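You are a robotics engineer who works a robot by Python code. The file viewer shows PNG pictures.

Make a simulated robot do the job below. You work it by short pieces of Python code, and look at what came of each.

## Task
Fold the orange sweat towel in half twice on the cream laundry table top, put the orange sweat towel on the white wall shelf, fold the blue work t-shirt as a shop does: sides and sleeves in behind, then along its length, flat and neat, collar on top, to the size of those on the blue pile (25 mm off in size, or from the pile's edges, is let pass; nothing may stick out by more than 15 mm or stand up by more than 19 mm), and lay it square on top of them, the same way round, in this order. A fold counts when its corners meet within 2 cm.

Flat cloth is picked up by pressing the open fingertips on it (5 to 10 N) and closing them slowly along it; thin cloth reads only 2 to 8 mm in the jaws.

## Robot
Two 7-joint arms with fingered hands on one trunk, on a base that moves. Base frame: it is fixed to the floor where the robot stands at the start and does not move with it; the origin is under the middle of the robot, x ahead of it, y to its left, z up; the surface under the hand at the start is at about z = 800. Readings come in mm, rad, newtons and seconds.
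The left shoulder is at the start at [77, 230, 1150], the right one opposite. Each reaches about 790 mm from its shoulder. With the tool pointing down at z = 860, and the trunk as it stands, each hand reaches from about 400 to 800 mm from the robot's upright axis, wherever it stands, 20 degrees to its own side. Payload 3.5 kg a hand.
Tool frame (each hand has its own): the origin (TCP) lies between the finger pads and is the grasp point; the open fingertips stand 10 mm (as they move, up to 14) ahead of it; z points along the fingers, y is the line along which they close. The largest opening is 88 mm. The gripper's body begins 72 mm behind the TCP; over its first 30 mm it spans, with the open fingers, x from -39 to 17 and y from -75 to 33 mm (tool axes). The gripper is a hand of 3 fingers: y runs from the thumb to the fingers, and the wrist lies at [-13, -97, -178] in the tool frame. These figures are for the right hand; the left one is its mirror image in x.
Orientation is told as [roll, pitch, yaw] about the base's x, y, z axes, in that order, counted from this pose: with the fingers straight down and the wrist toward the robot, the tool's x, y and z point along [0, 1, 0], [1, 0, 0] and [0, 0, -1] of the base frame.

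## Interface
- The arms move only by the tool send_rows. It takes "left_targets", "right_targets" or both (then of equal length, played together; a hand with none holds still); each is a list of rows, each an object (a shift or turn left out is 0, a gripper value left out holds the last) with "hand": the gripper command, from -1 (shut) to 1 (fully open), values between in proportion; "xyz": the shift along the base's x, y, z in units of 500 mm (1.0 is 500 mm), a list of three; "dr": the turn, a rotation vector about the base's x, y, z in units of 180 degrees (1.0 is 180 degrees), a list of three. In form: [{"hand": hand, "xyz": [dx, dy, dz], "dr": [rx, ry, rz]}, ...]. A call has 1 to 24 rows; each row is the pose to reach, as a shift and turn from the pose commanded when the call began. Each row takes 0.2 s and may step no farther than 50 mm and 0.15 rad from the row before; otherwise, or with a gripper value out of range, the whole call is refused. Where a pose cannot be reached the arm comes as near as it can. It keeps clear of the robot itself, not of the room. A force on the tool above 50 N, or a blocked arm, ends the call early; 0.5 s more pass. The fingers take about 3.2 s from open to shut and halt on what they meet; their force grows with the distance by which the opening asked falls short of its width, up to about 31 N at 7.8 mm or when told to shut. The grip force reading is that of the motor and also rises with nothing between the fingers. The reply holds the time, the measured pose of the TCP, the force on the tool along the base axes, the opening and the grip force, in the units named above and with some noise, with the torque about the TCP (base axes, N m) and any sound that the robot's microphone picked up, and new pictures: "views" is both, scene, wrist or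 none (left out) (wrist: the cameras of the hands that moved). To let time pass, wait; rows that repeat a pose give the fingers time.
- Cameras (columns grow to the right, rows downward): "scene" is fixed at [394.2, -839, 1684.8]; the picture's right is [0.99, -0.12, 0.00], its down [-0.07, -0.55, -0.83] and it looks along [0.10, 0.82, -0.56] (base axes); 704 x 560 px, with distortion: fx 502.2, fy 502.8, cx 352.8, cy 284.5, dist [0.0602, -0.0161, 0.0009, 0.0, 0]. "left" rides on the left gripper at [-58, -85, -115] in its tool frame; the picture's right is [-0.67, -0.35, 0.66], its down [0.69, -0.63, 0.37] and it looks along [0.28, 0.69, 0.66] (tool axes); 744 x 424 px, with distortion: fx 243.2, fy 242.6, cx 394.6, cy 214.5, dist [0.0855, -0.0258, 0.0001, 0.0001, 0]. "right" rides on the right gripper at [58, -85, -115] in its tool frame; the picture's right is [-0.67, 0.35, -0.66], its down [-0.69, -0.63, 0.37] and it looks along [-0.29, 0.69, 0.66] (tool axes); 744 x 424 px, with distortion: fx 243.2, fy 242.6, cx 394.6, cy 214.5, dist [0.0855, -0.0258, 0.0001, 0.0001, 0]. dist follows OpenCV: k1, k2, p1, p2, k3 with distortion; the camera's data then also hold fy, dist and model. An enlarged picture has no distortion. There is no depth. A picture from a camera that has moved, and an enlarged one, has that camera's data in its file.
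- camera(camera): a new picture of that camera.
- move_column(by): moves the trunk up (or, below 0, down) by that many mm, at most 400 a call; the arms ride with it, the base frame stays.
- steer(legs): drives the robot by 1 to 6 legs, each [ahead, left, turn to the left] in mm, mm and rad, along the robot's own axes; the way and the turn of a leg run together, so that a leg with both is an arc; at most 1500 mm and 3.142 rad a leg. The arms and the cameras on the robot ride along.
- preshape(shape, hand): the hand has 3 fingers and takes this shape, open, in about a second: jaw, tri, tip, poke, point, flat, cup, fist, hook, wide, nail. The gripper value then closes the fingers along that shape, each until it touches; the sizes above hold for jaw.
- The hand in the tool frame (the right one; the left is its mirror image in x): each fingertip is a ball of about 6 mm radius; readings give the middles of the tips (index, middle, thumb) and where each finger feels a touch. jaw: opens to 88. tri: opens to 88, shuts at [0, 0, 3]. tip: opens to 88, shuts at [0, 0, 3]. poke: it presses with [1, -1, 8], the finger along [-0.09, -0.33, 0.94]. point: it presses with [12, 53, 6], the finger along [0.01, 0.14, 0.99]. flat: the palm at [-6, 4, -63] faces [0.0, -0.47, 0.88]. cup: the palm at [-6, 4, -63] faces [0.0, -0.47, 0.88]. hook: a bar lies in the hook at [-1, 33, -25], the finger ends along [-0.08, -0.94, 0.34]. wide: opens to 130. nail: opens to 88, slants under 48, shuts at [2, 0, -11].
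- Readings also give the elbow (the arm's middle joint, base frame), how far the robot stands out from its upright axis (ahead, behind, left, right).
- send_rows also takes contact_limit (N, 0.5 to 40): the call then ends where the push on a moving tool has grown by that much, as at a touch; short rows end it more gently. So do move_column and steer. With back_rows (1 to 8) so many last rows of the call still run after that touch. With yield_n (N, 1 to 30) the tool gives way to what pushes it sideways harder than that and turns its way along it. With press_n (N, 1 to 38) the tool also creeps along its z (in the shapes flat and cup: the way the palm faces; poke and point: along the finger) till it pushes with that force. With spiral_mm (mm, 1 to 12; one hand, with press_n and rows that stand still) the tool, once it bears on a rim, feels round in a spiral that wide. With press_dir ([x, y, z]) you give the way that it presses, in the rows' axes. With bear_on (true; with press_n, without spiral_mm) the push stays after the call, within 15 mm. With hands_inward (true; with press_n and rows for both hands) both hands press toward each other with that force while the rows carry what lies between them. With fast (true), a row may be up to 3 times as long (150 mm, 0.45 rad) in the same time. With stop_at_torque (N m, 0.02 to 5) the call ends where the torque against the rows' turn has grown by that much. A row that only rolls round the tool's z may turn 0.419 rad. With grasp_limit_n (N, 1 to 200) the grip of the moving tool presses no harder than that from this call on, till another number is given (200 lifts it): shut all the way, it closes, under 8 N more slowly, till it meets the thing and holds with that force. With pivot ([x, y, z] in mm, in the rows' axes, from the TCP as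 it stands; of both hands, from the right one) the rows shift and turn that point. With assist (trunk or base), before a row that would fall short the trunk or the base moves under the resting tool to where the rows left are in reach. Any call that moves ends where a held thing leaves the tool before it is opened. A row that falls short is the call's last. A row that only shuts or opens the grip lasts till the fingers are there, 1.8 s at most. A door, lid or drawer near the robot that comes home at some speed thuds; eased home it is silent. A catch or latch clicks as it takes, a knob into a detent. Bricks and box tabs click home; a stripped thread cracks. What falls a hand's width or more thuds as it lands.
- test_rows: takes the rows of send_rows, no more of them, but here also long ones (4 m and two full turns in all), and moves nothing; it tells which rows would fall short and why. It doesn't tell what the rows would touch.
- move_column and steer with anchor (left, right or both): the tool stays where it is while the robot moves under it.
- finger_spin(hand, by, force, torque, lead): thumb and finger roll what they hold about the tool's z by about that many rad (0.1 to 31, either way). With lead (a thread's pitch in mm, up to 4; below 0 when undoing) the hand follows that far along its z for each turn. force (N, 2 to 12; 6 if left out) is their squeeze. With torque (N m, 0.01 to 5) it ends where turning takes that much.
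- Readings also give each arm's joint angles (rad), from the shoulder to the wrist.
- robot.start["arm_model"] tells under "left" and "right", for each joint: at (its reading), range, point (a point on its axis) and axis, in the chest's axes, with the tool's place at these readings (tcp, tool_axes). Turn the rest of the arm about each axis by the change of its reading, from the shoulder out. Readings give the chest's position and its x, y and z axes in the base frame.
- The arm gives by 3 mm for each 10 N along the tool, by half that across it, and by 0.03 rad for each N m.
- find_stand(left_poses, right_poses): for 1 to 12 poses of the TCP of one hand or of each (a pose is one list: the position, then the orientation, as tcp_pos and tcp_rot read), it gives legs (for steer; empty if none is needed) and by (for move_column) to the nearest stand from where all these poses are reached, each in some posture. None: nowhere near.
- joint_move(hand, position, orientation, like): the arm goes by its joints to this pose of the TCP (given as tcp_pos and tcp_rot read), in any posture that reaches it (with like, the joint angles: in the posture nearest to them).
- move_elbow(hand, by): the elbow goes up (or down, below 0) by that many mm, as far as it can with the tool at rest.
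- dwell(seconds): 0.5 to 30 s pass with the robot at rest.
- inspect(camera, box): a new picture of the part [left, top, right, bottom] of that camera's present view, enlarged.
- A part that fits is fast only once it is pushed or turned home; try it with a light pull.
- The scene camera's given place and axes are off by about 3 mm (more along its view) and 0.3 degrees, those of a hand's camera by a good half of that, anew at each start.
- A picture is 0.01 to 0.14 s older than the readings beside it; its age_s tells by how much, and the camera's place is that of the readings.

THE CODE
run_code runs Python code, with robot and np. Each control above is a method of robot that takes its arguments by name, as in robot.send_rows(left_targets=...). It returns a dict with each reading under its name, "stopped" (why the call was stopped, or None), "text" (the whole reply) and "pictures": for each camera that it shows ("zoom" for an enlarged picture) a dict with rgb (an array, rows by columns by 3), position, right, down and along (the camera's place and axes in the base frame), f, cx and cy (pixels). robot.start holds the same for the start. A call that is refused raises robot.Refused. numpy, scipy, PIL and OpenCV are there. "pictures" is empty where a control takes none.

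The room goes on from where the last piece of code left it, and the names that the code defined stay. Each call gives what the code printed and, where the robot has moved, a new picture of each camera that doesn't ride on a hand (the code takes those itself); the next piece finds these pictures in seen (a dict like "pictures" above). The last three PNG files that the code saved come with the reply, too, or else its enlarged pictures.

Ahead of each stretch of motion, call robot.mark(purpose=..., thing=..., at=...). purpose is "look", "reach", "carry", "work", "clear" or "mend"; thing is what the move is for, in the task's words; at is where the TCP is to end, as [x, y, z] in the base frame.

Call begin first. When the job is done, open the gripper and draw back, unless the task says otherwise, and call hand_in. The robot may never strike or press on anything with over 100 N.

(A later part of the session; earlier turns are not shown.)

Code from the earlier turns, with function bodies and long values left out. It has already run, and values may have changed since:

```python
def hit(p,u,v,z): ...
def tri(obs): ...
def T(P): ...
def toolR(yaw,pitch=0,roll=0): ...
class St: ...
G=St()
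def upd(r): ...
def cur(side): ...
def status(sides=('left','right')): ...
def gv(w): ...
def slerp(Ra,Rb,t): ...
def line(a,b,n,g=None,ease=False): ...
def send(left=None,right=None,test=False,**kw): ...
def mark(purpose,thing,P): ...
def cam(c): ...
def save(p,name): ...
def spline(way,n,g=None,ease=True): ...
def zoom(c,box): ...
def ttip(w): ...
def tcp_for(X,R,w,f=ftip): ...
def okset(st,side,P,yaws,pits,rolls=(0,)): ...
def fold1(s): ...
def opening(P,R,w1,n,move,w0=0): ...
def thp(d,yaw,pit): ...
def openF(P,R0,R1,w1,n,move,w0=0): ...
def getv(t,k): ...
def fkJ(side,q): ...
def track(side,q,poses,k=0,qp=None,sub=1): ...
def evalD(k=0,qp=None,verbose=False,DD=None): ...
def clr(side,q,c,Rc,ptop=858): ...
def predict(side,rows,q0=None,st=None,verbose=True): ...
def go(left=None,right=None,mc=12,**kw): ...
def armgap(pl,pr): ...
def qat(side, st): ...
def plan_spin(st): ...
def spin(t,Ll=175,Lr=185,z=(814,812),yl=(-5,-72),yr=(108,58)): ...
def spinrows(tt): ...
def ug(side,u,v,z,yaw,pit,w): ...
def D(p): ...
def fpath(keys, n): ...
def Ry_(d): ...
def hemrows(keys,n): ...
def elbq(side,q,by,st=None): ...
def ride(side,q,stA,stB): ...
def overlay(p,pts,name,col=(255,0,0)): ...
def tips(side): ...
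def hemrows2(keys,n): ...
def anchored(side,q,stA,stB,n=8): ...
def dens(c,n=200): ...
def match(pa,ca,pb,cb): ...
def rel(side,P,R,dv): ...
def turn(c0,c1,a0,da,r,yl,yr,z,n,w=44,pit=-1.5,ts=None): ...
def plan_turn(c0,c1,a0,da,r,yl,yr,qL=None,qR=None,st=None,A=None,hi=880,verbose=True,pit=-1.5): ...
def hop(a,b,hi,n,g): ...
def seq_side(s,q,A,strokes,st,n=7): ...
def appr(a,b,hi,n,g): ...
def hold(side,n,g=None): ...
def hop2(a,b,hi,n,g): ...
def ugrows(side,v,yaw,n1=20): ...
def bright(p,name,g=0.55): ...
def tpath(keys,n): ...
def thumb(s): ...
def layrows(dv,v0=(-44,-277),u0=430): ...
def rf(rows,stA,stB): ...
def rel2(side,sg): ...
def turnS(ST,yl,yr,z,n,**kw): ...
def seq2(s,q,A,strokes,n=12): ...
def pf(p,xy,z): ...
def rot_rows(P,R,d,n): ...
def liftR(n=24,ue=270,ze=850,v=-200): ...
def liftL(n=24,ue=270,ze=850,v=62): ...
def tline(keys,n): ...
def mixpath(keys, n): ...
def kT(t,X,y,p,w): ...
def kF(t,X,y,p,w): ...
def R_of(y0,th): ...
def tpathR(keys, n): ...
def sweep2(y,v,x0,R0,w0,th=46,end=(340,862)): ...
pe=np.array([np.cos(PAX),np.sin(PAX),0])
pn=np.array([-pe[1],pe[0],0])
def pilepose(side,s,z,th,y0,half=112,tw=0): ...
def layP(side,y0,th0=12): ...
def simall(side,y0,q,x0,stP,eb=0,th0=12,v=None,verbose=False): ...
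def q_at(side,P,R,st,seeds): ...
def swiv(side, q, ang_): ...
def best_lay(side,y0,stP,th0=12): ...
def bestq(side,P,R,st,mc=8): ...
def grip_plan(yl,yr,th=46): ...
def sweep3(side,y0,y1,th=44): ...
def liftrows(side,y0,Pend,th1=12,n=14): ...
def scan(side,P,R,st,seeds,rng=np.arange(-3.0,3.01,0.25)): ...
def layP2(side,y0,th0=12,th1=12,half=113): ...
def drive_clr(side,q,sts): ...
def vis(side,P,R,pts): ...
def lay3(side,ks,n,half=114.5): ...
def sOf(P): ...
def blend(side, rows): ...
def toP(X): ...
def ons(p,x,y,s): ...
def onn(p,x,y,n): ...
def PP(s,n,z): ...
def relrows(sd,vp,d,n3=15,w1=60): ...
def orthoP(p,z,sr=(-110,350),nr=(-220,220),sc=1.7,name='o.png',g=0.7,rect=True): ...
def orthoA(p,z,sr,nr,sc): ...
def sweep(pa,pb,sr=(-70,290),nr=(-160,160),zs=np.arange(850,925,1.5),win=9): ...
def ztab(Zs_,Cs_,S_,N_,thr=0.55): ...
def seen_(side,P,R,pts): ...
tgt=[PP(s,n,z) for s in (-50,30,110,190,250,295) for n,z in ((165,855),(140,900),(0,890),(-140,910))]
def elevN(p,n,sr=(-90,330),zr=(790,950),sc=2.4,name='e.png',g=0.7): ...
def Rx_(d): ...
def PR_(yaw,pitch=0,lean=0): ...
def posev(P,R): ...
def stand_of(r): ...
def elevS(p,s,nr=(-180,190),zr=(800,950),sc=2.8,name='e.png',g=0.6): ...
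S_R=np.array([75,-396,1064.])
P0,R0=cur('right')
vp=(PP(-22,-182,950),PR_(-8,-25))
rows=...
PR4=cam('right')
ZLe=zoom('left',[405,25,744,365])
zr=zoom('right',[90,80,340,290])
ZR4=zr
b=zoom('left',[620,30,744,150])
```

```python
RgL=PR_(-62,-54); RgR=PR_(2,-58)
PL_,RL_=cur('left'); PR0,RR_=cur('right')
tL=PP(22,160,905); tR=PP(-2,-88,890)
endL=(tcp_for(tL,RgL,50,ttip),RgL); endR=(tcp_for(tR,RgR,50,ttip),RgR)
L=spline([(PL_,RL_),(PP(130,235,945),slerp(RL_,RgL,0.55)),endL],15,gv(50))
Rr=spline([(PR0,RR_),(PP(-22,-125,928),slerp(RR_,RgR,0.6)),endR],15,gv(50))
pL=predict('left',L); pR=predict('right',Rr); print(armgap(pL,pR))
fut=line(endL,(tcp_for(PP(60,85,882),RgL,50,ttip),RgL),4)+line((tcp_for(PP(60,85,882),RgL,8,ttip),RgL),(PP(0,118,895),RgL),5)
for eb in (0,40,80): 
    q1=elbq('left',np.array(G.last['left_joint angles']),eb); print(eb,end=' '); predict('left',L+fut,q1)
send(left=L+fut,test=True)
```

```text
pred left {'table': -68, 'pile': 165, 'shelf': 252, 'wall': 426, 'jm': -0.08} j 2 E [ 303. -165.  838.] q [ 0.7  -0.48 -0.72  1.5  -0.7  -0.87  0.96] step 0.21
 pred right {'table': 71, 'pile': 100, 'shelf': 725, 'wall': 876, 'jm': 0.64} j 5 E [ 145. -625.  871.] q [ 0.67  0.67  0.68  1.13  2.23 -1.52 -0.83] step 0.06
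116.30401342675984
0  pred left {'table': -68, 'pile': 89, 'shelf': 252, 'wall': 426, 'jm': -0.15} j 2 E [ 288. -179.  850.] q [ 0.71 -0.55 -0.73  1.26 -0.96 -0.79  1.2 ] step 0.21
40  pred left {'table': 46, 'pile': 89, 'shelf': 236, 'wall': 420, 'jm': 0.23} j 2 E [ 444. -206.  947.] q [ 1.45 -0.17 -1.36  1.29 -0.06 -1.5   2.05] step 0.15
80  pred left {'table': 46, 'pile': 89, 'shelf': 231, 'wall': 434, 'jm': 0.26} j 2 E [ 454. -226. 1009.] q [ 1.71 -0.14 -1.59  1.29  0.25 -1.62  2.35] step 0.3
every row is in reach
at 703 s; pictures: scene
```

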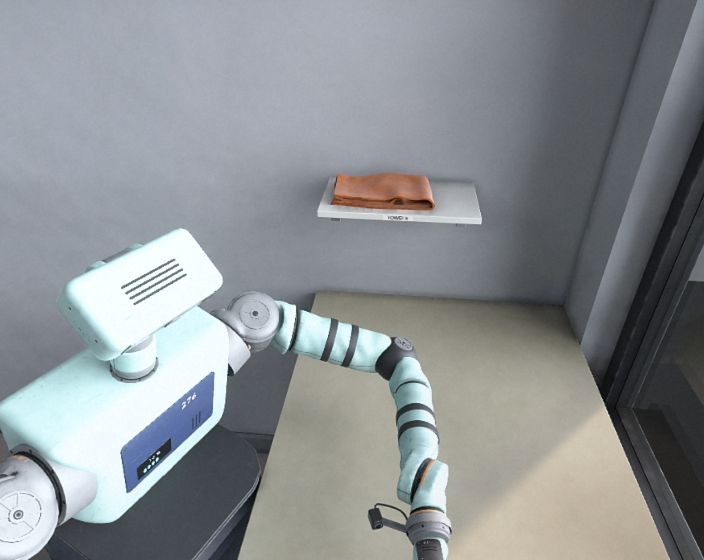

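```python
mark('reach','blue work t-shirt',endL[0])
r=upd(robot.move_elbow(hand='left',by=60)); status(['left'])
PL_,RL_=cur('left')
L=spline([(PL_,RL_),(PP(130,235,945),slerp(RL_,RgL,0.55)),endL],16,gv(50))
Rr=spline([cur('right'),(PP(-22,-125,928),slerp(RR_,RgR,0.6)),endR],16,gv(50))
p=predict('left',L+fut)
if p['table']>30 and p['jm']>0.15:
    ok=go(left=L,right=Rr,mc=25)
    pl=cam('left'); bright(pl,'l.png',0.7); pr=cam('right'); bright(pr,'r.png',0.7)
```

```text
t 704.8 stopped None stand [ 104.9 -144.7  -25.3  -46. ]
  left [ 640.6 -428.6  935.2] rpy [  0.1 -48.1 -84.6] F [-0.1  0.6  1.1] w 59.4 gf 0.2 el [ 592.   55. 1015.] q [ 1.37  0.88 -1.19  1.7  -0.21 -0.07  1.61]
 pred left {'table': 34, 'pile': 89, 'shelf': 239, 'wall': 419, 'jm': 0.21} j 2 E [ 434. -200.  927.] q [ 1.36 -0.19 -1.28  1.29 -0.16 -1.44  1.95] step 0.15
 pred left {'table': 36, 'pile': 165, 'shelf': 239, 'wall': 419, 'jm': 0.35} j 2 E [ 470. -176.  930.] q [ 1.36 -0.05 -1.21  1.52 -0.07 -1.51  1.85] step 0.14
 pred right {'table': 71, 'pile': 100, 'shelf': 725, 'wall': 876, 'jm': 0.64} j 5 E [ 145. -625.  871.] q [ 0.67  0.67  0.68  1.13  2.23 -1.52 -0.83] step 0.05
every row is in reach
t 708.6 stopped None stand [ 104.9 -144.7  -25.3  -46. ]
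  left [ 444.6 -590.4  930.8] rpy [ -0.  -53.6 -52.3] F [ 1.  -1.1  0.5] w 49.2 gf 0.1 el [ 472. -173.  933.] q [ 1.37 -0.04 -1.23  1.53 -0.05 -1.51  1.86]
  right [ 468.7 -821.6  917.9] rpy [  0.2 -57.9  11.7] F [-0.7 -2.8 -0.9] w 48.6 gf 0.1 el [ 144. -623.  871.] q [ 0.67  0.67  0.68  1.14  2.22 -1.51 -0.83]
at 709 s; pictures: scene, l.png, r.png
```

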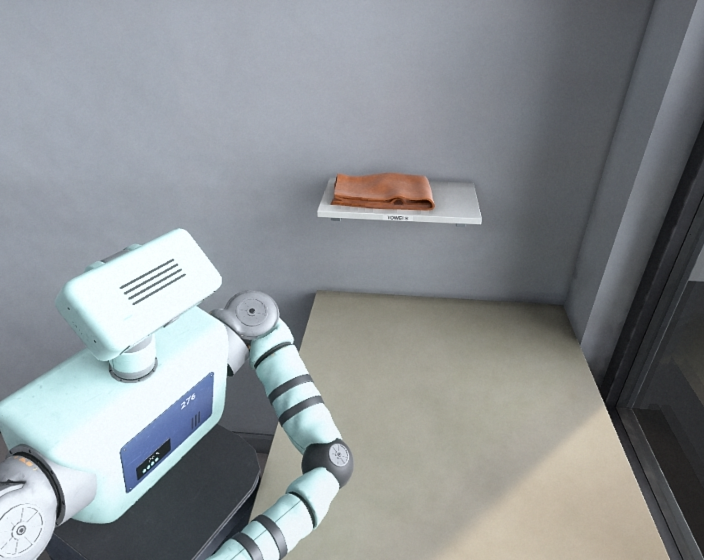

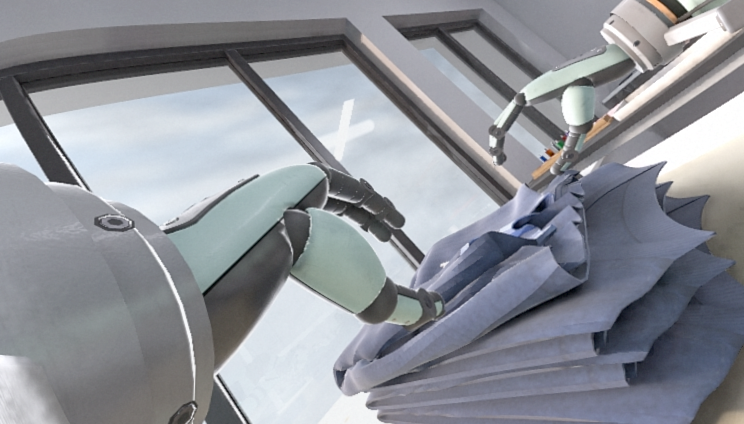

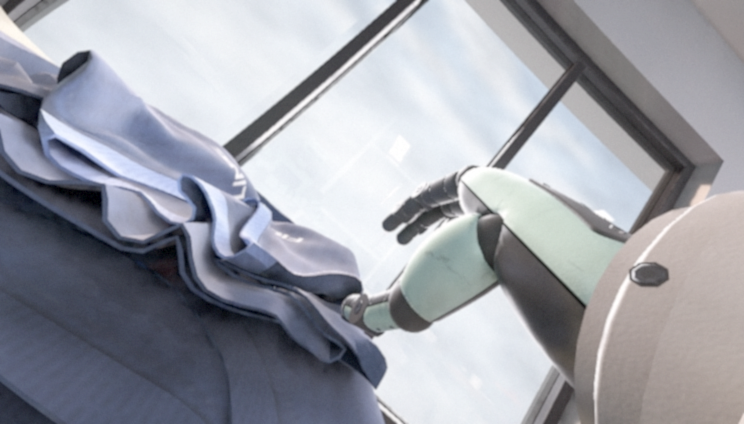

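```python
zl=zoom('left',[400,150,620,340]); bright(zl,'a.png',0.6)
zr=zoom('right',[0,20,420,410]); elevS(zr,10,nr=(-150,150),zr=(830,930),sc=3.4,name='e.png')
zr_=zoom('right',[0,30,190,220]); bright(zr_,'b.png',0.6)
print(toP(T(zl['position'])),toP(T(zr['position'])),toP(thumb('left')),toP(thumb('right')))
```

```text
[-89.  245.5 930.8] [-131.1  -32.8  907. ] [ 21.5 160.  904.7] [ -1.7 -87.1 890.9]
at 709 s; pictures: a.png, e.png, b.png
```

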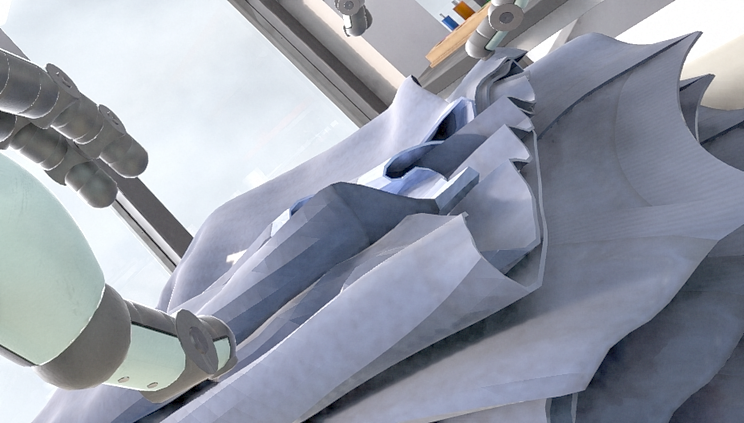

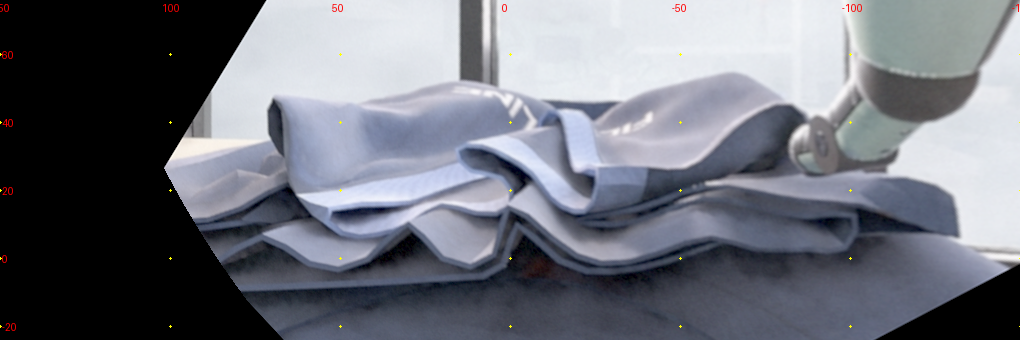

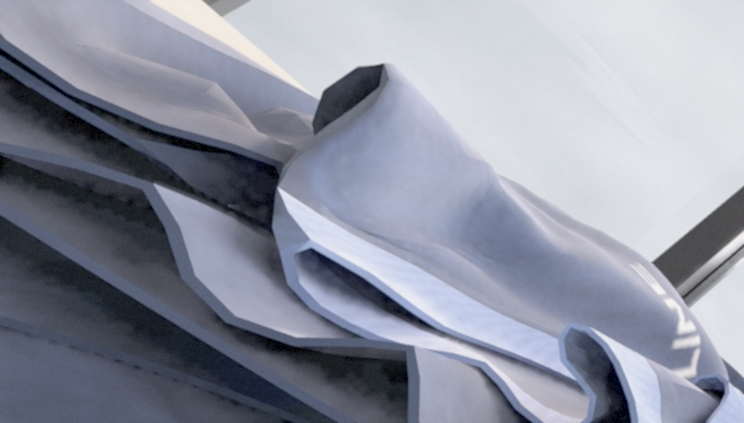

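```python
for nm,o in (('L corner',[(zl,338,184),(zr_,385,66)]),('L foot',[(zl,370,247),(zr_,315,133)]),('L tip',[(zl,478,172),(zr_,297,250)])):
    X,e=tri(o); print(nm,toP(T(X)),e)
print('R corner',toP(T(tri([(zl,412,77),(ZR4,418,190)])[0])),tri([(zl,412,77),(ZR4,418,190)])[1])
print('ridge',[toP(T(hit(zl,x,y,901))) for x,y in ((310,200),(280,228))],'groove',[toP(T(hit(zl,x,y,880))) for x,y in ((370,247),(320,283),(280,312))])
```

```text
L corner [ 16.5  73.9 901.8] [0.9, 0.9]
L foot [ 23.8  76.5 880.8] [1.0, 1.0]
L tip [ -7.1  42.6 872.2] [0.9, 0.9]
R corner [ 34.1 -93.2 899.2] [0.7, 0.7]
ridge [array([ 42.8,  54.6, 901. ]), array([ 54.2,  66.6, 901. ])] groove [array([ 23.3,  76.9, 880. ]), array([ 44.6,  83.8, 880. ]), array([ 63.3,  90.1, 880. ])]
at 709 s; pictures: none, as the robot has not moved
```

```python
RgL2=PR_(-68,-36)
L=tpathR([(0,thumb('left'),cur('left')[1],50),(0.55,PP(33,115,894),slerp(RgL,RgL2,0.85),50),(0.82,PP(41,93,886),RgL2,50),(1,PP(44,82,885),RgL2,50)],12)
Rr=tpathR([(0,thumb('right'),RgR,50),(0.45,PP(22,-85,884),RgR,50),(1,PP(56,-83,881),RgR,50)],12)
mark('reach','blue work t-shirt',L[-1][0])
ok=go(left=L,right=Rr,mc=20)
zl=zoom('left',[340,130,620,380]); bright(zl,'a.png',0.6)
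pr=cam('right'); bright(pr,'r.png',0.6)
```

```text
pred left {'table': 48, 'pile': 116, 'shelf': 260, 'wall': 451, 'jm': 0.23} j 2 E [ 449. -226. 1001.] q [ 1.64 -0.17 -1.16  0.97  0.31 -1.04  1.58] step 0.07
 pred right {'table': 40, 'pile': 47, 'shelf': 727, 'wall': 877, 'jm': 0.65} j 5 E [ 182. -618.  877.] q [ 0.78  0.61  0.63  1.05  2.12 -1.44 -0.91] step 0.01
every row is in reach
t 712.1 stopped None stand [ 104.9 -144.7  -25.3  -46. ]
  left [ 483.2 -671.5  905.8] rpy [  0.1 -36.3 -58. ] F [0.5 0.2 0.6] w 49.2 gf 0.0 el [ 456. -229. 1040.] q [ 1.8  -0.12 -1.4   0.97  0.46 -1.02  1.8 ]
  right [ 525.  -806.5  908.9] rpy [  0.3 -57.9  11.6] F [-0.4 -1.6 -1.2] w 48.6 gf 0.1 el [ 181. -615.  875.] q [ 0.78  0.61  0.62  1.07  2.12 -1.43 -0.9 ]
at 712 s; pictures: scene, a.png, r.png
```

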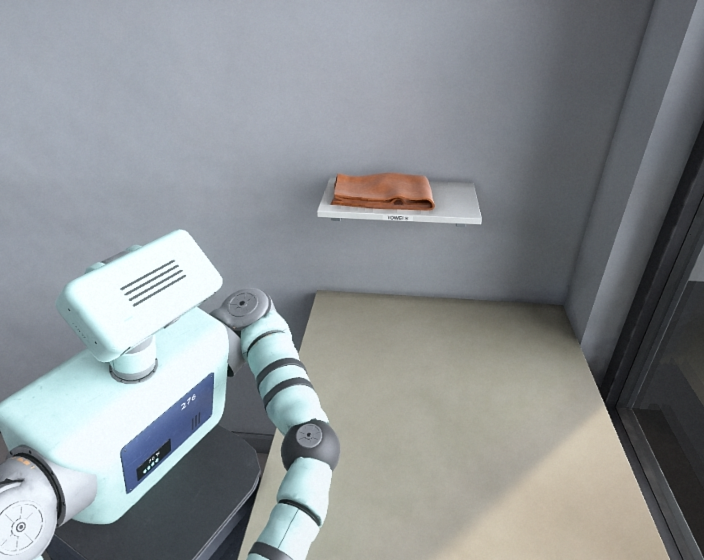

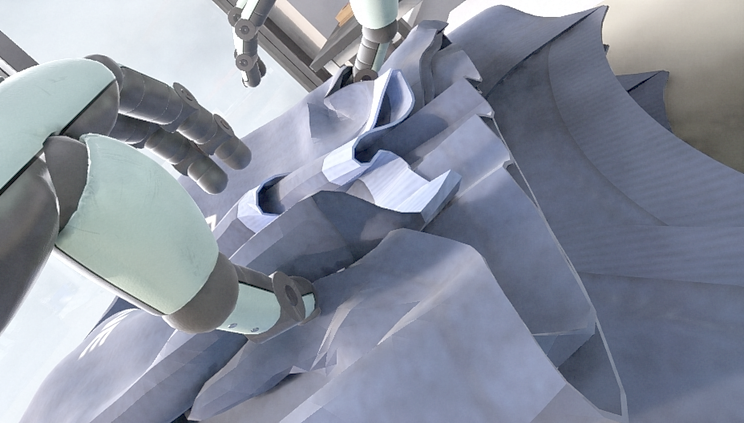

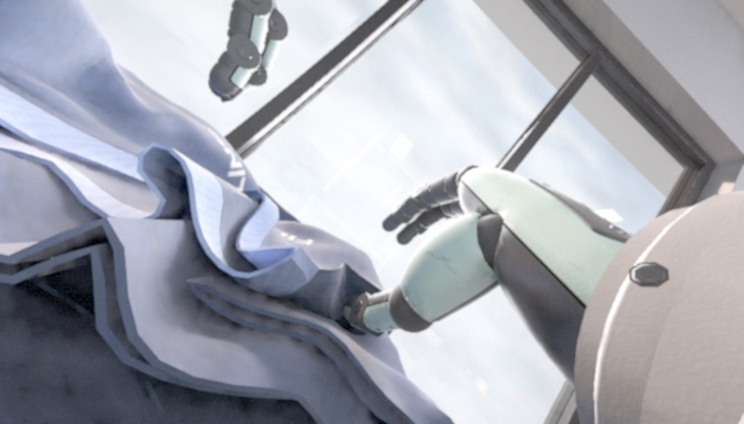

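```python
zr=zoom('right',[250,200,440,380]); bright(zr,'a.png',0.5)
zl2=zoom('left',[430,125,540,215]); bright(zl2,'b.png',0.6)
print(toP(thumb('right')),toP(thumb('left')))
```

```text
[ 56.3 -81.9 881.9] [ 44.4  80.6 885.9]
at 712 s; pictures: a.png, b.png
```

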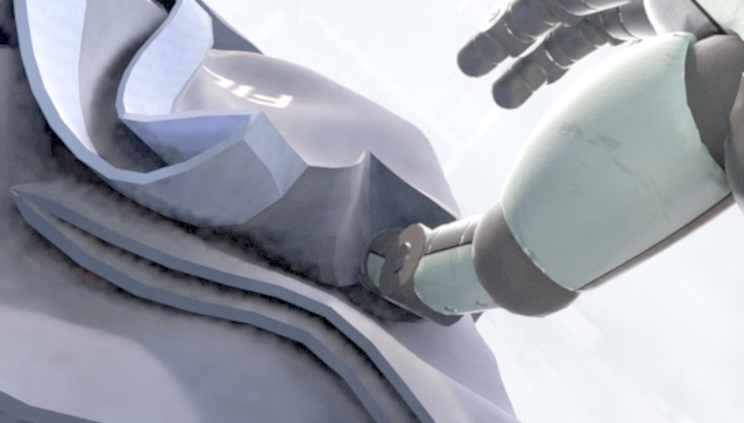

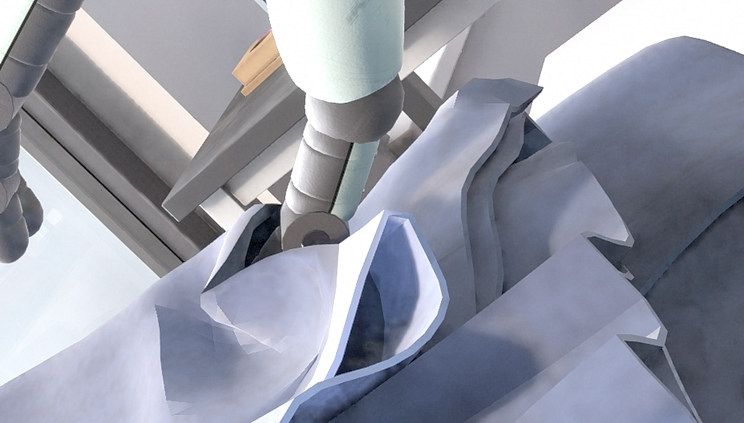

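```python
RgR2=PR_(2,-38)
L=tpathR([(0,thumb('left'),cur('left')[1],50),(0.4,PP(45,79,886),RgL2,44),(1,PP(45,78,887),RgL2,2)],15); L+=[(L[-1][0],L[-1][1],-1)]*3
Rr=tpathR([(0,thumb('right'),RgR,50),(0.4,PP(57,-82,882),RgR2,44),(1,PP(57,-82,883),RgR2,2)],15); Rr+=[(Rr[-1][0],Rr[-1][1],-1)]*3
ok=go(left=L,right=Rr,mc=20,grasp_limit_n=12)
zl=zoom('left',[340,130,620,380]); bright(zl,'a.png',0.6)
pr=cam('right'); bright(pr,'r.png',0.6); print(toP(cur('left')[0]),toP(cur('right')[0]))
```

```text
pred left {'table': 106, 'pile': 114, 'shelf': 261, 'wall': 454, 'jm': 0.28} j 2 E [ 466. -224. 1030.] q [ 1.76 -0.09 -1.41  1.08  0.44 -1.09  1.84] step 0.02
 pred right {'table': 49, 'pile': 56, 'shelf': 727, 'wall': 878, 'jm': 0.8} j 5 E [ 163. -641.  895.] q [ 0.76  0.74  0.44  1.13  1.93 -1.45 -0.64] step 0.06
every row is in reach
t 716.5 stopped None stand [ 104.9 -144.7  -25.3  -46. ]
  left [ 474.2 -657.9  892.7] rpy [ -0.1 -35.8 -57.9] F [ 2.2  0.1 -0.2] w 3.9 gf 11.7 el [ 465. -223. 1042.] q [ 1.8  -0.09 -1.47  1.07  0.48 -1.08  1.9 ]
  right [ 515.6 -808.3  888.7] rpy [ -0.  -38.   12.4] F [ 0.3 -2.6  0.2] w 1.8 gf 11.8 el [ 164. -639.  898.] q [ 0.77  0.74  0.44  1.12  1.94 -1.46 -0.65]
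[ 46.7  73.6 892.7] [ 61.4 -81.7 888.7]
at 717 s; pictures: scene, a.png, r.png
```

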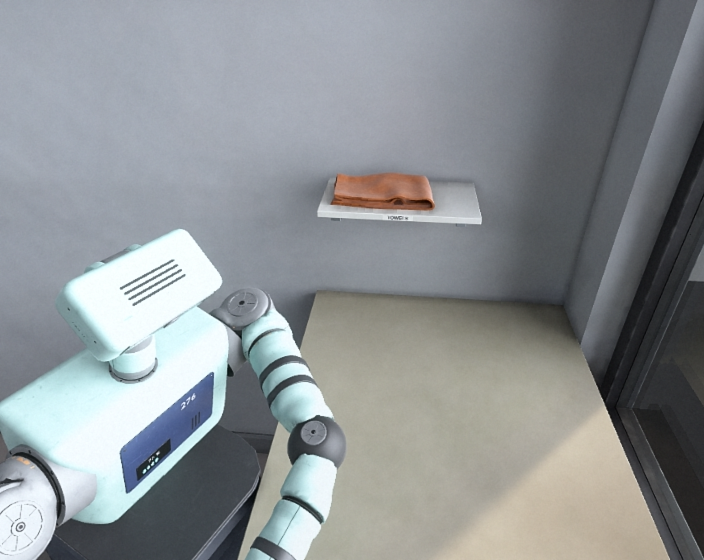

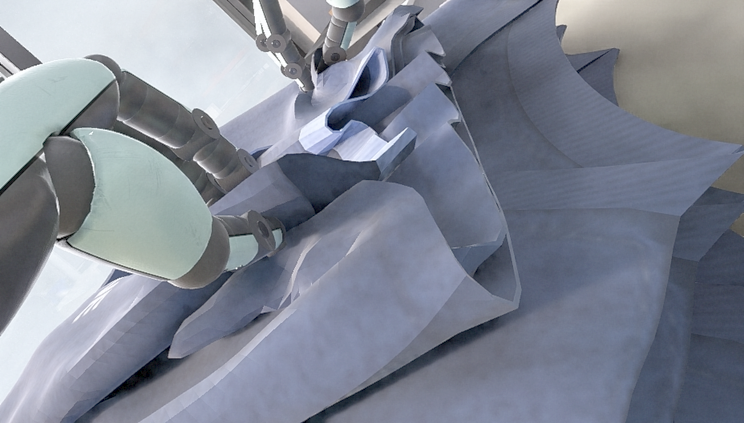

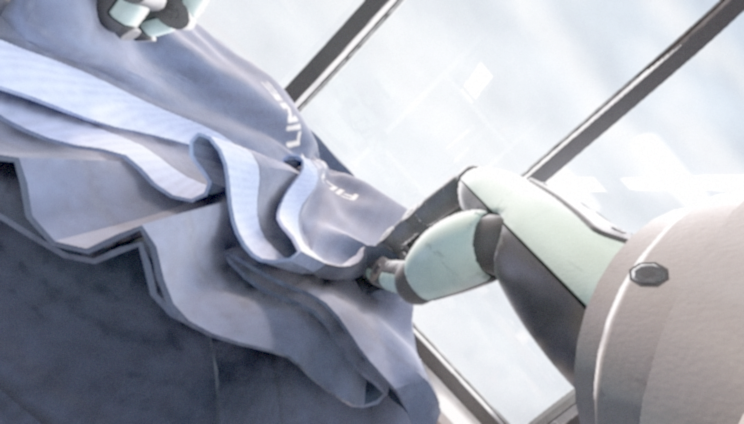

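```python
PL_,RL_=cur('left'); PR0,RR_=cur('right'); RfL=PR_(-62,-54); RfR=PR_(2,-54)
L=spline([(PL_,RL_),(PP(42,79,906),slerp(RL_,RfL,0.3)),(PP(17,106,912),RfL)],12,-1)
Rr=spline([(PR0,RR_),(PP(51,-86,904),slerp(RR_,RfR,0.3)),(PP(10,-108,911),RfR)],12,-1)
mark('work','blue work t-shirt',PP(2,118,893))
ok=go(left=L,right=Rr,mc=20)
pl=cam('left'); bright(pl,'l.png',0.6); zl=zoom('left',[280,130,660,420]); bright(zl,'a.png',0.6)
pr=cam('right'); bright(pr,'r.png',0.6); print(toP(cur('left')[0]),toP(cur('right')[0]))
```

```text
pred left {'table': 65, 'pile': 116, 'shelf': 261, 'wall': 453, 'jm': 0.28} j 2 E [ 460. -220. 1002.] q [ 1.67 -0.12 -1.49  1.27  0.16 -1.53  2.23] step 0.04
 pred right {'table': 77, 'pile': 83, 'shelf': 727, 'wall': 878, 'jm': 0.65} j 5 E [ 149. -642.  892.] q [ 0.73  0.74  0.65  1.    2.21 -1.56 -0.84] step 0.03
every row is in reach
t 719.8 stopped None stand [ 104.9 -144.7  -25.3  -46. ]
  left [ 439.3 -630.7  911.6] rpy [ -0.3 -54.1 -51.7] F [ 1.7 -0.5 -0.9] w 3.9 gf 11.7 el [ 461. -220. 1012.] q [ 1.71 -0.11 -1.53  1.27  0.22 -1.55  2.28]
  right [ 469.4 -843.6  910.9] rpy [ -0.  -54.2  11.9] F [-0.2 -1.7 -1. ] w 1.8 gf 11.7 el [ 150. -639.  892.] q [ 0.73  0.74  0.65  1.    2.21 -1.56 -0.84]
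[ 17.1 106.4 911.6] [   9.7 -108.5  910.9]
at 720 s; pictures: scene, l.png, a.png, r.png
```

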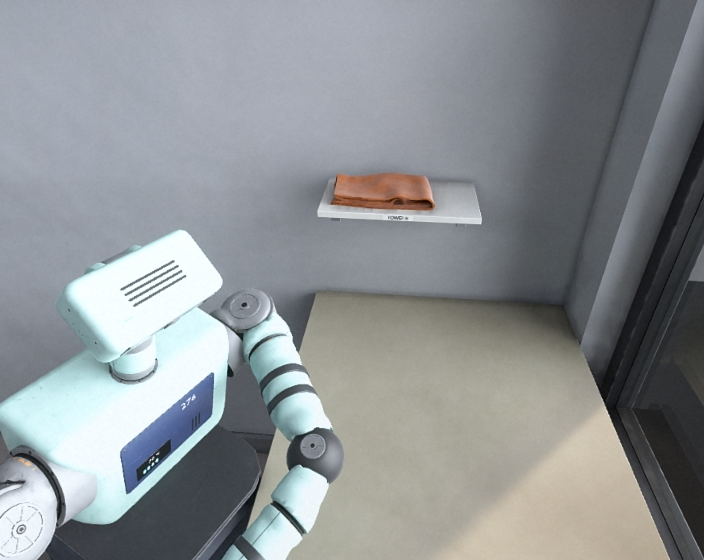

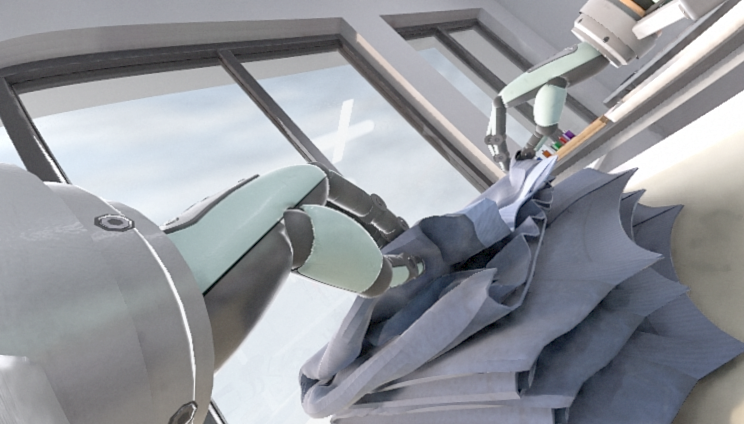

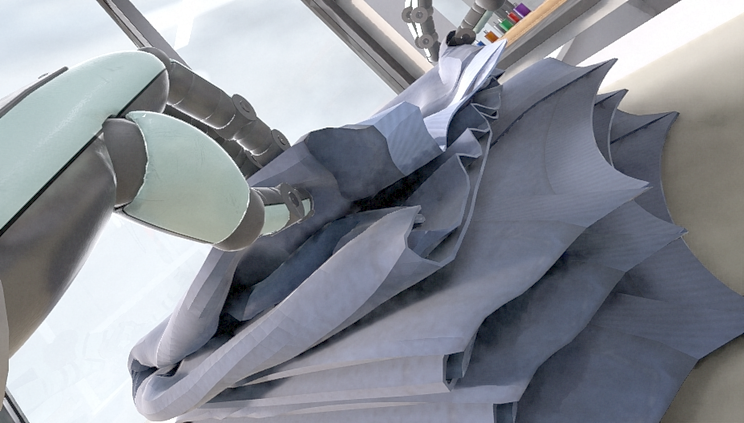

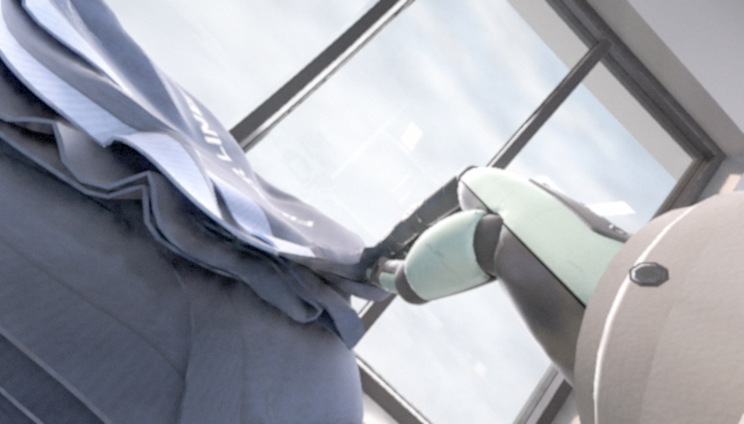

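```python
PL_,RL_=cur('left'); PR0,RR_=cur('right'); RfL=PR_(-62,-60); RfR=PR_(2,-60)
L=line((PL_,RL_),(PP(2,119,905),RfL),8,-1,ease=True)
Rr=line((PR0,RR_),(PP(-13,-120,903),RfR),8,-1,ease=True)
ok=go(left=L,right=Rr,mc=20)
zl=zoom('left',[280,130,660,420]); bright(zl,'a.png',0.6)
pr=cam('right'); bright(pr,'r.png',0.6); print(toP(cur('left')[0]),toP(cur('right')[0]))
zl2=zoom('left',[440,130,680,300]); bright(zl2,'b.png',0.6)
```

```text
pred left {'table': 40, 'pile': 122, 'shelf': 261, 'wall': 454, 'jm': 0.26} j 2 E [ 455. -222.  994.] q [ 1.66 -0.14 -1.58  1.29  0.11 -1.66  2.37] step 0.02
 pred right {'table': 64, 'pile': 105, 'shelf': 728, 'wall': 878, 'jm': 0.53} j 5 E [ 148. -645.  894.] q [ 0.74  0.75  0.73  0.86  2.33 -1.65 -0.94] step 0.02
every row is in reach
t 722.3 stopped None stand [ 104.9 -144.7  -25.3  -46. ]
  left [ 422.  -620.8  904.9] rpy [  0.1 -59.9 -52.2] F [ 1.9 -0.8 -0.4] w 3.6 gf 12.5 el [ 454. -219.  997.] q [ 1.66 -0.14 -1.58  1.29  0.11 -1.66  2.38]
  right [ 449.2 -859.3  903. ] rpy [ -0.2 -59.7  12.3] F [ 0.8 -0.7 -0.6] w 1.8 gf 11.1 el [ 148. -643.  899.] q [ 0.74  0.75  0.73  0.85  2.33 -1.66 -0.94]
[  1.7 119.2 904.9] [ -12.9 -120.4  903. ]
at 723 s; pictures: scene, a.png, r.png, b.png
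```

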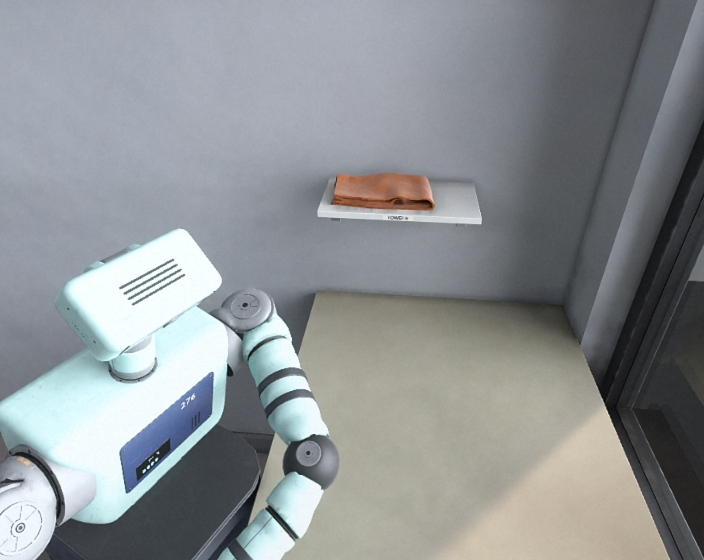

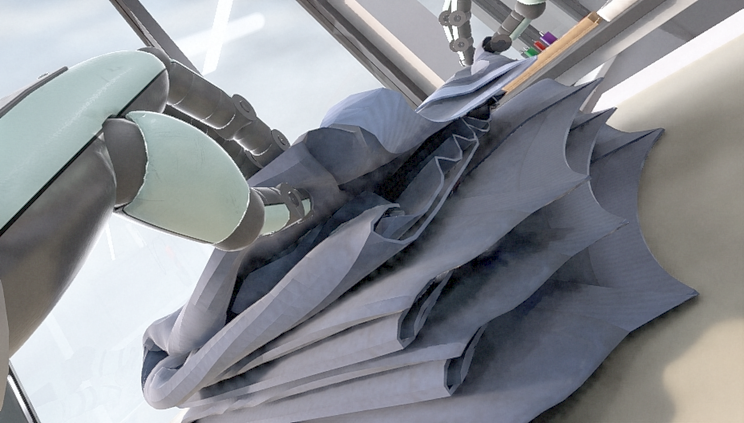

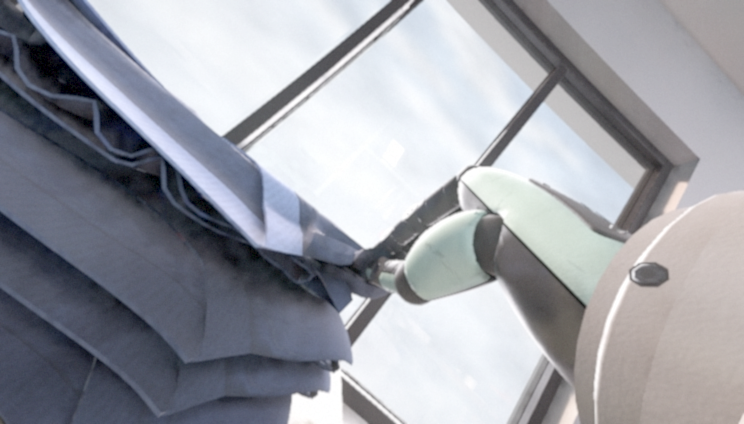

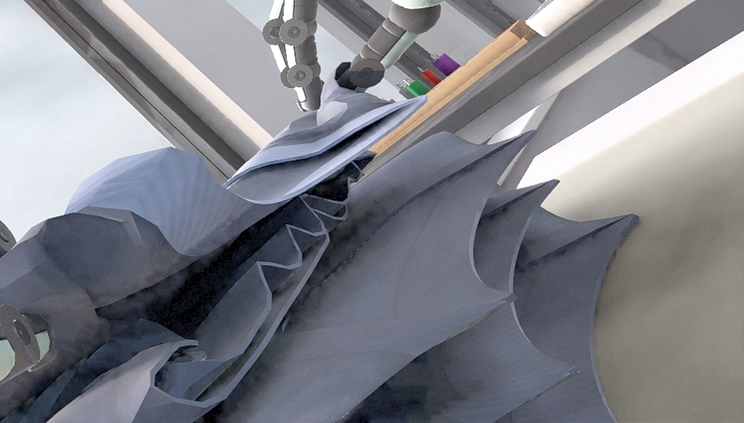

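```python
for nm,o in (('my R tip',[(zl2,428,97),(pr,265,248)]),('pile R tip',[(zl2,536,132),(pr,190,362)]),('pile R corner',[(zl2,445,132),(pr,351,362)])):
    X,e=tri(o); print(nm,toP(T(X)),e)
print('L tip',[toP(onn(zl2,226,186,n_)) for n_ in (60,70,80)],'pile L tip',toP(onn(zl2,515,297,71)))
print('L corner',[toP(onn(zl2,85,210,n_)) for n_ in (115,125,135)])
print('hem corner',[toP(T(hit(zl,408,243,z_))) for z_ in (858,864)])
zr=zoom('right',[220,160,440,340]); bright(zr,'a.png',0.55)
```

```text
my R tip [-54.1 -66.  873.9] [1.1, 1.1]
pile R tip [-65.7 -74.7 840.6] [1.2, 1.2]
pile R corner [ -32.5 -133.4  854.2] [0.5, 0.5]
L tip [array([-35.3,  60. , 896. ]), array([-40.4,  70. , 895.6]), array([-45.6,  80. , 895.2])] pile L tip [-66.9  71.  842. ]
L corner [array([-37.2, 115. , 909.8]), array([-44.9, 125. , 907.8]), array([-52.6, 135. , 905.8])]
hem corner [array([ -7.5,  92.6, 858. ]), array([-28.7, 116.9, 864. ])]
at 727 s; pictures: a.png
```

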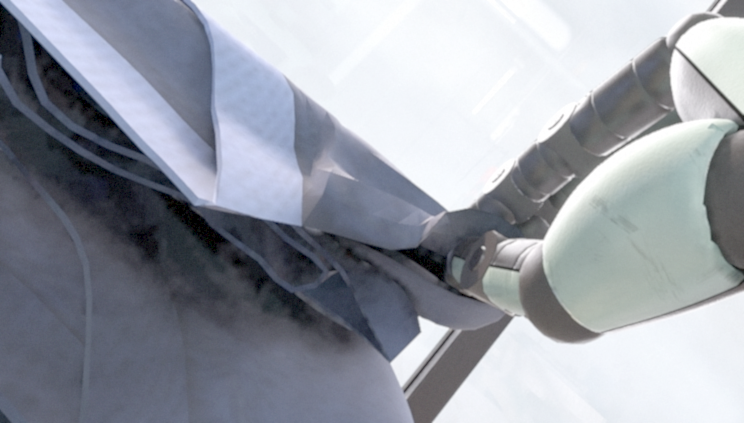

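```python
tg3=[PP(s,n,872) for s in (-25,60,150,230,280) for n in (-148,-60)]+[PP(-60,-70,865),PP(-60,70,865),PP(280,60,880),PP(130,60,890)]
res=[]
for s_ in (-30,0,30):
  for n_ in (-160,-130,-100):
    for yw in (-10,0,10,20):
      for pt in (-10,0,10):
        P_,R_=PP(s_,n_,1005),PR_(yw,pt)
        if np.linalg.norm(P_+R_@np.array([-13,-97,-178.])-S_R)<590: res.append((sum(seen_('right',P_,R_,tg3)),s_,n_,yw,pt))
res.sort(reverse=True); print(res[:6],len(tg3))
PL_,RL_=cur('left'); PR0,RR_=cur('right')
L=line((PL_,RL_),(PP(-1,120,896),RfL),4,-1); Rr=line((PR0,RR_),(PP(-18,-120,886),RfR),4,-1)
mark('work','blue work t-shirt',L[-1][0])
ok=go(left=L,right=Rr,mc=14)
```

```text
[(14, -30, -100, -10, 10), (14, -30, -130, 0, 0), (13, 30, -100, -10, 0), (13, 30, -130, 0, -10), (13, 30, -130, -10, 0), (13, 0, -100, -10, 10)] 14
 pred left {'table': 32, 'pile': 124, 'shelf': 261, 'wall': 453, 'jm': 0.25} j 2 E [ 451. -222.  991.] q [ 1.64 -0.15 -1.6   1.27  0.1  -1.66  2.39] step 0.01
 pred right {'table': 56, 'pile': 115, 'shelf': 727, 'wall': 877, 'jm': 0.52} j 5 E [ 148. -644.  895.] q [ 0.73  0.75  0.74  0.8   2.35 -1.68 -0.98] step 0.01
every row is in reach
t 728.0 stopped None stand [ 104.9 -144.7  -25.3  -46. ]
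  left [ 419.3 -620.8  896.4] rpy [  0.1 -59.9 -52.2] F [ 0.5 -1.5  0.3] w 3.6 gf 11.8 el [ 451. -219.  991.] q [ 1.64 -0.16 -1.6   1.27  0.09 -1.65  2.38]
  right [ 444.2 -859.   886.3] rpy [ -0.  -60.2  11.7] F [ 0.6 -2.5 -1.9] w 1.8 gf 11.6 el [ 147. -639.  894.] q [ 0.73  0.74  0.74  0.82  2.34 -1.67 -0.98]
at 728 s; pictures: scene
```

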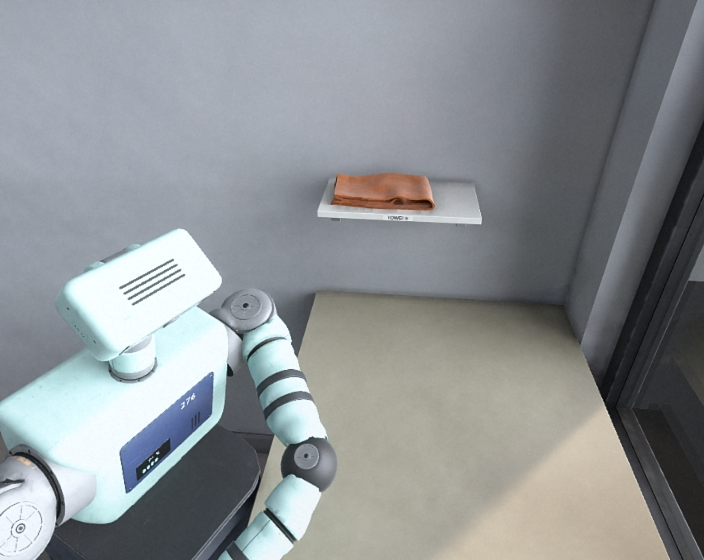

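```python
def relrows2(sd,vp,d,n3=15,w1=30):
    P,R=cur(sd); t0=P+R@ttip(3)
    rows=tpathR([(0,t0,R,3),(1,t0,R,36)],7)
    rows+=tpathR([(0,t0,R,36),(0.5,t0+d*24+[0,0,1],R,42),(1,t0+d*48+[0,0,6],R,46)],2)
    a_=rows[-1]
    mid=(a_[0]+d*8+(vp[0]-a_[0])*np.array([0.15,0.15,0.45]),slerp(R,vp[1],0.25))
    sp=spline([a_[:2],mid,vp],n3,None,ease=False)
    return rows+[(r_[0],r_[1],gv(46+(w1-46)*min(1,max(0,i-4)/8))) for i,r_ in enumerate(sp)]
vpL=(PP(230,225,1000),toolR(-85,-15)); vpR=(PP(-30,-128,1005),PR_(-1,0))
print(seen_('left',*vpL,tgt))
RL_=relrows2('left',vpL,-0.55*pe+0.835*pn); RR_=relrows2('right',vpR,-1.0*pe)
mark('clear','blue work t-shirt',vpL[0])
ok=go(left=RL_,right=RR_,mc=10)
PL5=cam('left'); save(PL5,'l.png'); PR5=cam('right'); save(PR5,'r.png')
```

```text
[False, True, True, True, True, True, True, True, True, True, True, True, True, True, True, True, True, True, True, True, False, False, False, False]
 pred left {'table': 35, 'pile': 121, 'shelf': 261, 'wall': 453, 'jm': 0.25} j 2 E [ 570.  -57. 1188.] q [ 2.09  0.71 -1.66  1.37  2.16 -0.57  0.1 ] step 0.6
 pred right {'table': 57, 'pile': 111, 'shelf': 725, 'wall': 877, 'jm': 0.46} j 5 E [ 172. -695. 1065.] q [ 1.25  1.2  -0.09  0.82  2.03 -2.03 -0.13] step 0.09
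every row is in reach
t 733.3 stopped None stand [ 104.9 -144.7  -25.3  -46. ]
  left [ 630.1 -476.9  999.9] rpy [  0.2 -15.3 -85. ] F [1.2 0.1 0.2] w 29.7 gf 0.0 el [ 572.  -52. 1184.] q [ 2.08  0.71 -1.63  1.38  2.1  -0.58  0.14]
  right [ 434.6 -870.6 1005.5] rpy [ 0.4 -0.1  9.3] F [-0.3 -1.  -0.4] w 28.2 gf 0.1 el [ 173. -692. 1067.] q [ 1.26  1.2  -0.08  0.8   2.04 -2.04 -0.13]
at 733 s; pictures: scene, l.png, r.png
```

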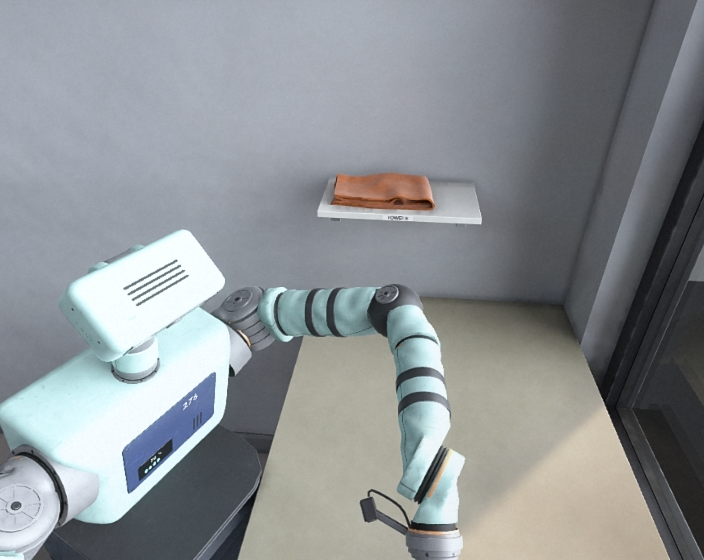

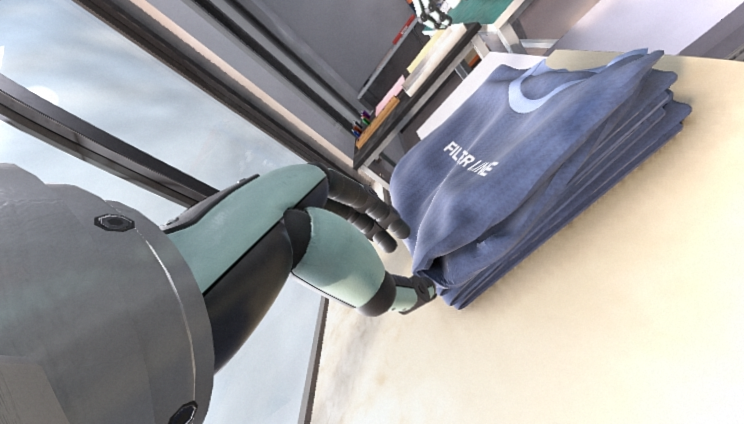

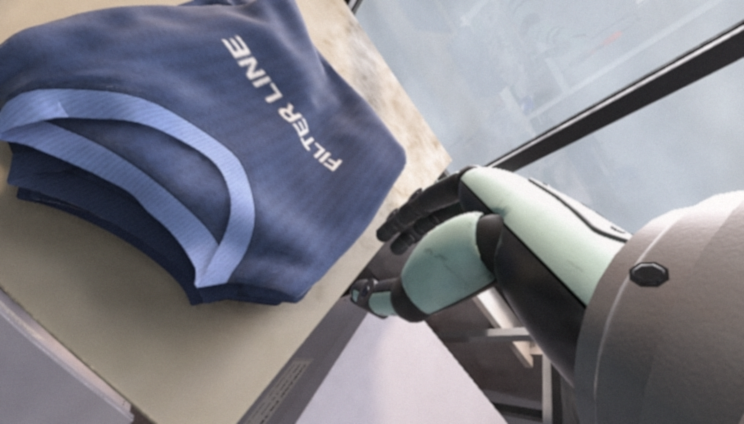

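```python
ZL7=zoom('left',[380,35,700,320]); bright(ZL7,'a.png',0.7)
orthoP(PR5,885,name='b.png'); orthoP(ZL7,885,name='c.png')
print(toP(T(PL5['position'])),toP(T(PR5['position'])))
Zs_,Cs_,S_,N_=sweep(ZL7,PR5); ztab(Zs_,Cs_,S_,N_,0.5)
```

```text
[ 182.9  342.3 1088.4] [-113.   -70.1 1120.9]
    n:  150  130  110   90   70   50   30   10  -10  -30  -50  -70  -90 -110 -130 -150
s  280    .   48   48   36    .   26   23   20   24    .    .    .   50   50    .    .
s  260    .    .    .   41    .    .   26   24   44   44   42   42    .    .    .    .
s  240    .    .    .   44   35   32   30   42   26   27   44   44    .    .    .    6
s  220    .   53   53   48   35    .   32   42   45   45   47   51   53   50   44   15
s  200    .    .   26   56   48    .   35    .   42    .    .    .   53   54   51   26
s  180   33    .    .    .   53    .   36   35   29    .   41    .   53    .   51   26
s  160   32    .    .   47    .   35   32   32    .    .   32   32    .    .    .   11
s  140    .   63   63   47    .    .    .   32    .   21   59   32   32    .   47   23
s  120    .   38    .    .    .    .    .   29    .   21    .    .   32    .   44   17
s  100    .   39    .   14    6    .   51   27    .    .   24    .   30    .    .   62
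s   80   27   41    .    .    .    .   24    .    .    .   23    .    .    .   35   62
s   60   39   41    .    .   27   50   24   24   23    .   23   24    .   29   33   33
s   40   41   41    .    .   47    .   24   24   26   26   24    .    .   32   32   32
s   20    .    .   41    .    .    .   26   26   26   32   32   32   33   32   30   32
s    0    .    .    .    .    .    .    .   26   26   29   29   29   32   32   30   54
s  -20    .   68    .    .    .    .   26   26    .    .    .    .   45    .   32   54
s  -40    .   66   60    .    .    .    0   36   53   53    .    .    .    .   32    .
s  -60   62   63   56    .    .    .   53   57   59   59   56    .    .    .    .    .
at 733 s; pictures: a.png, b.png, c.png
```

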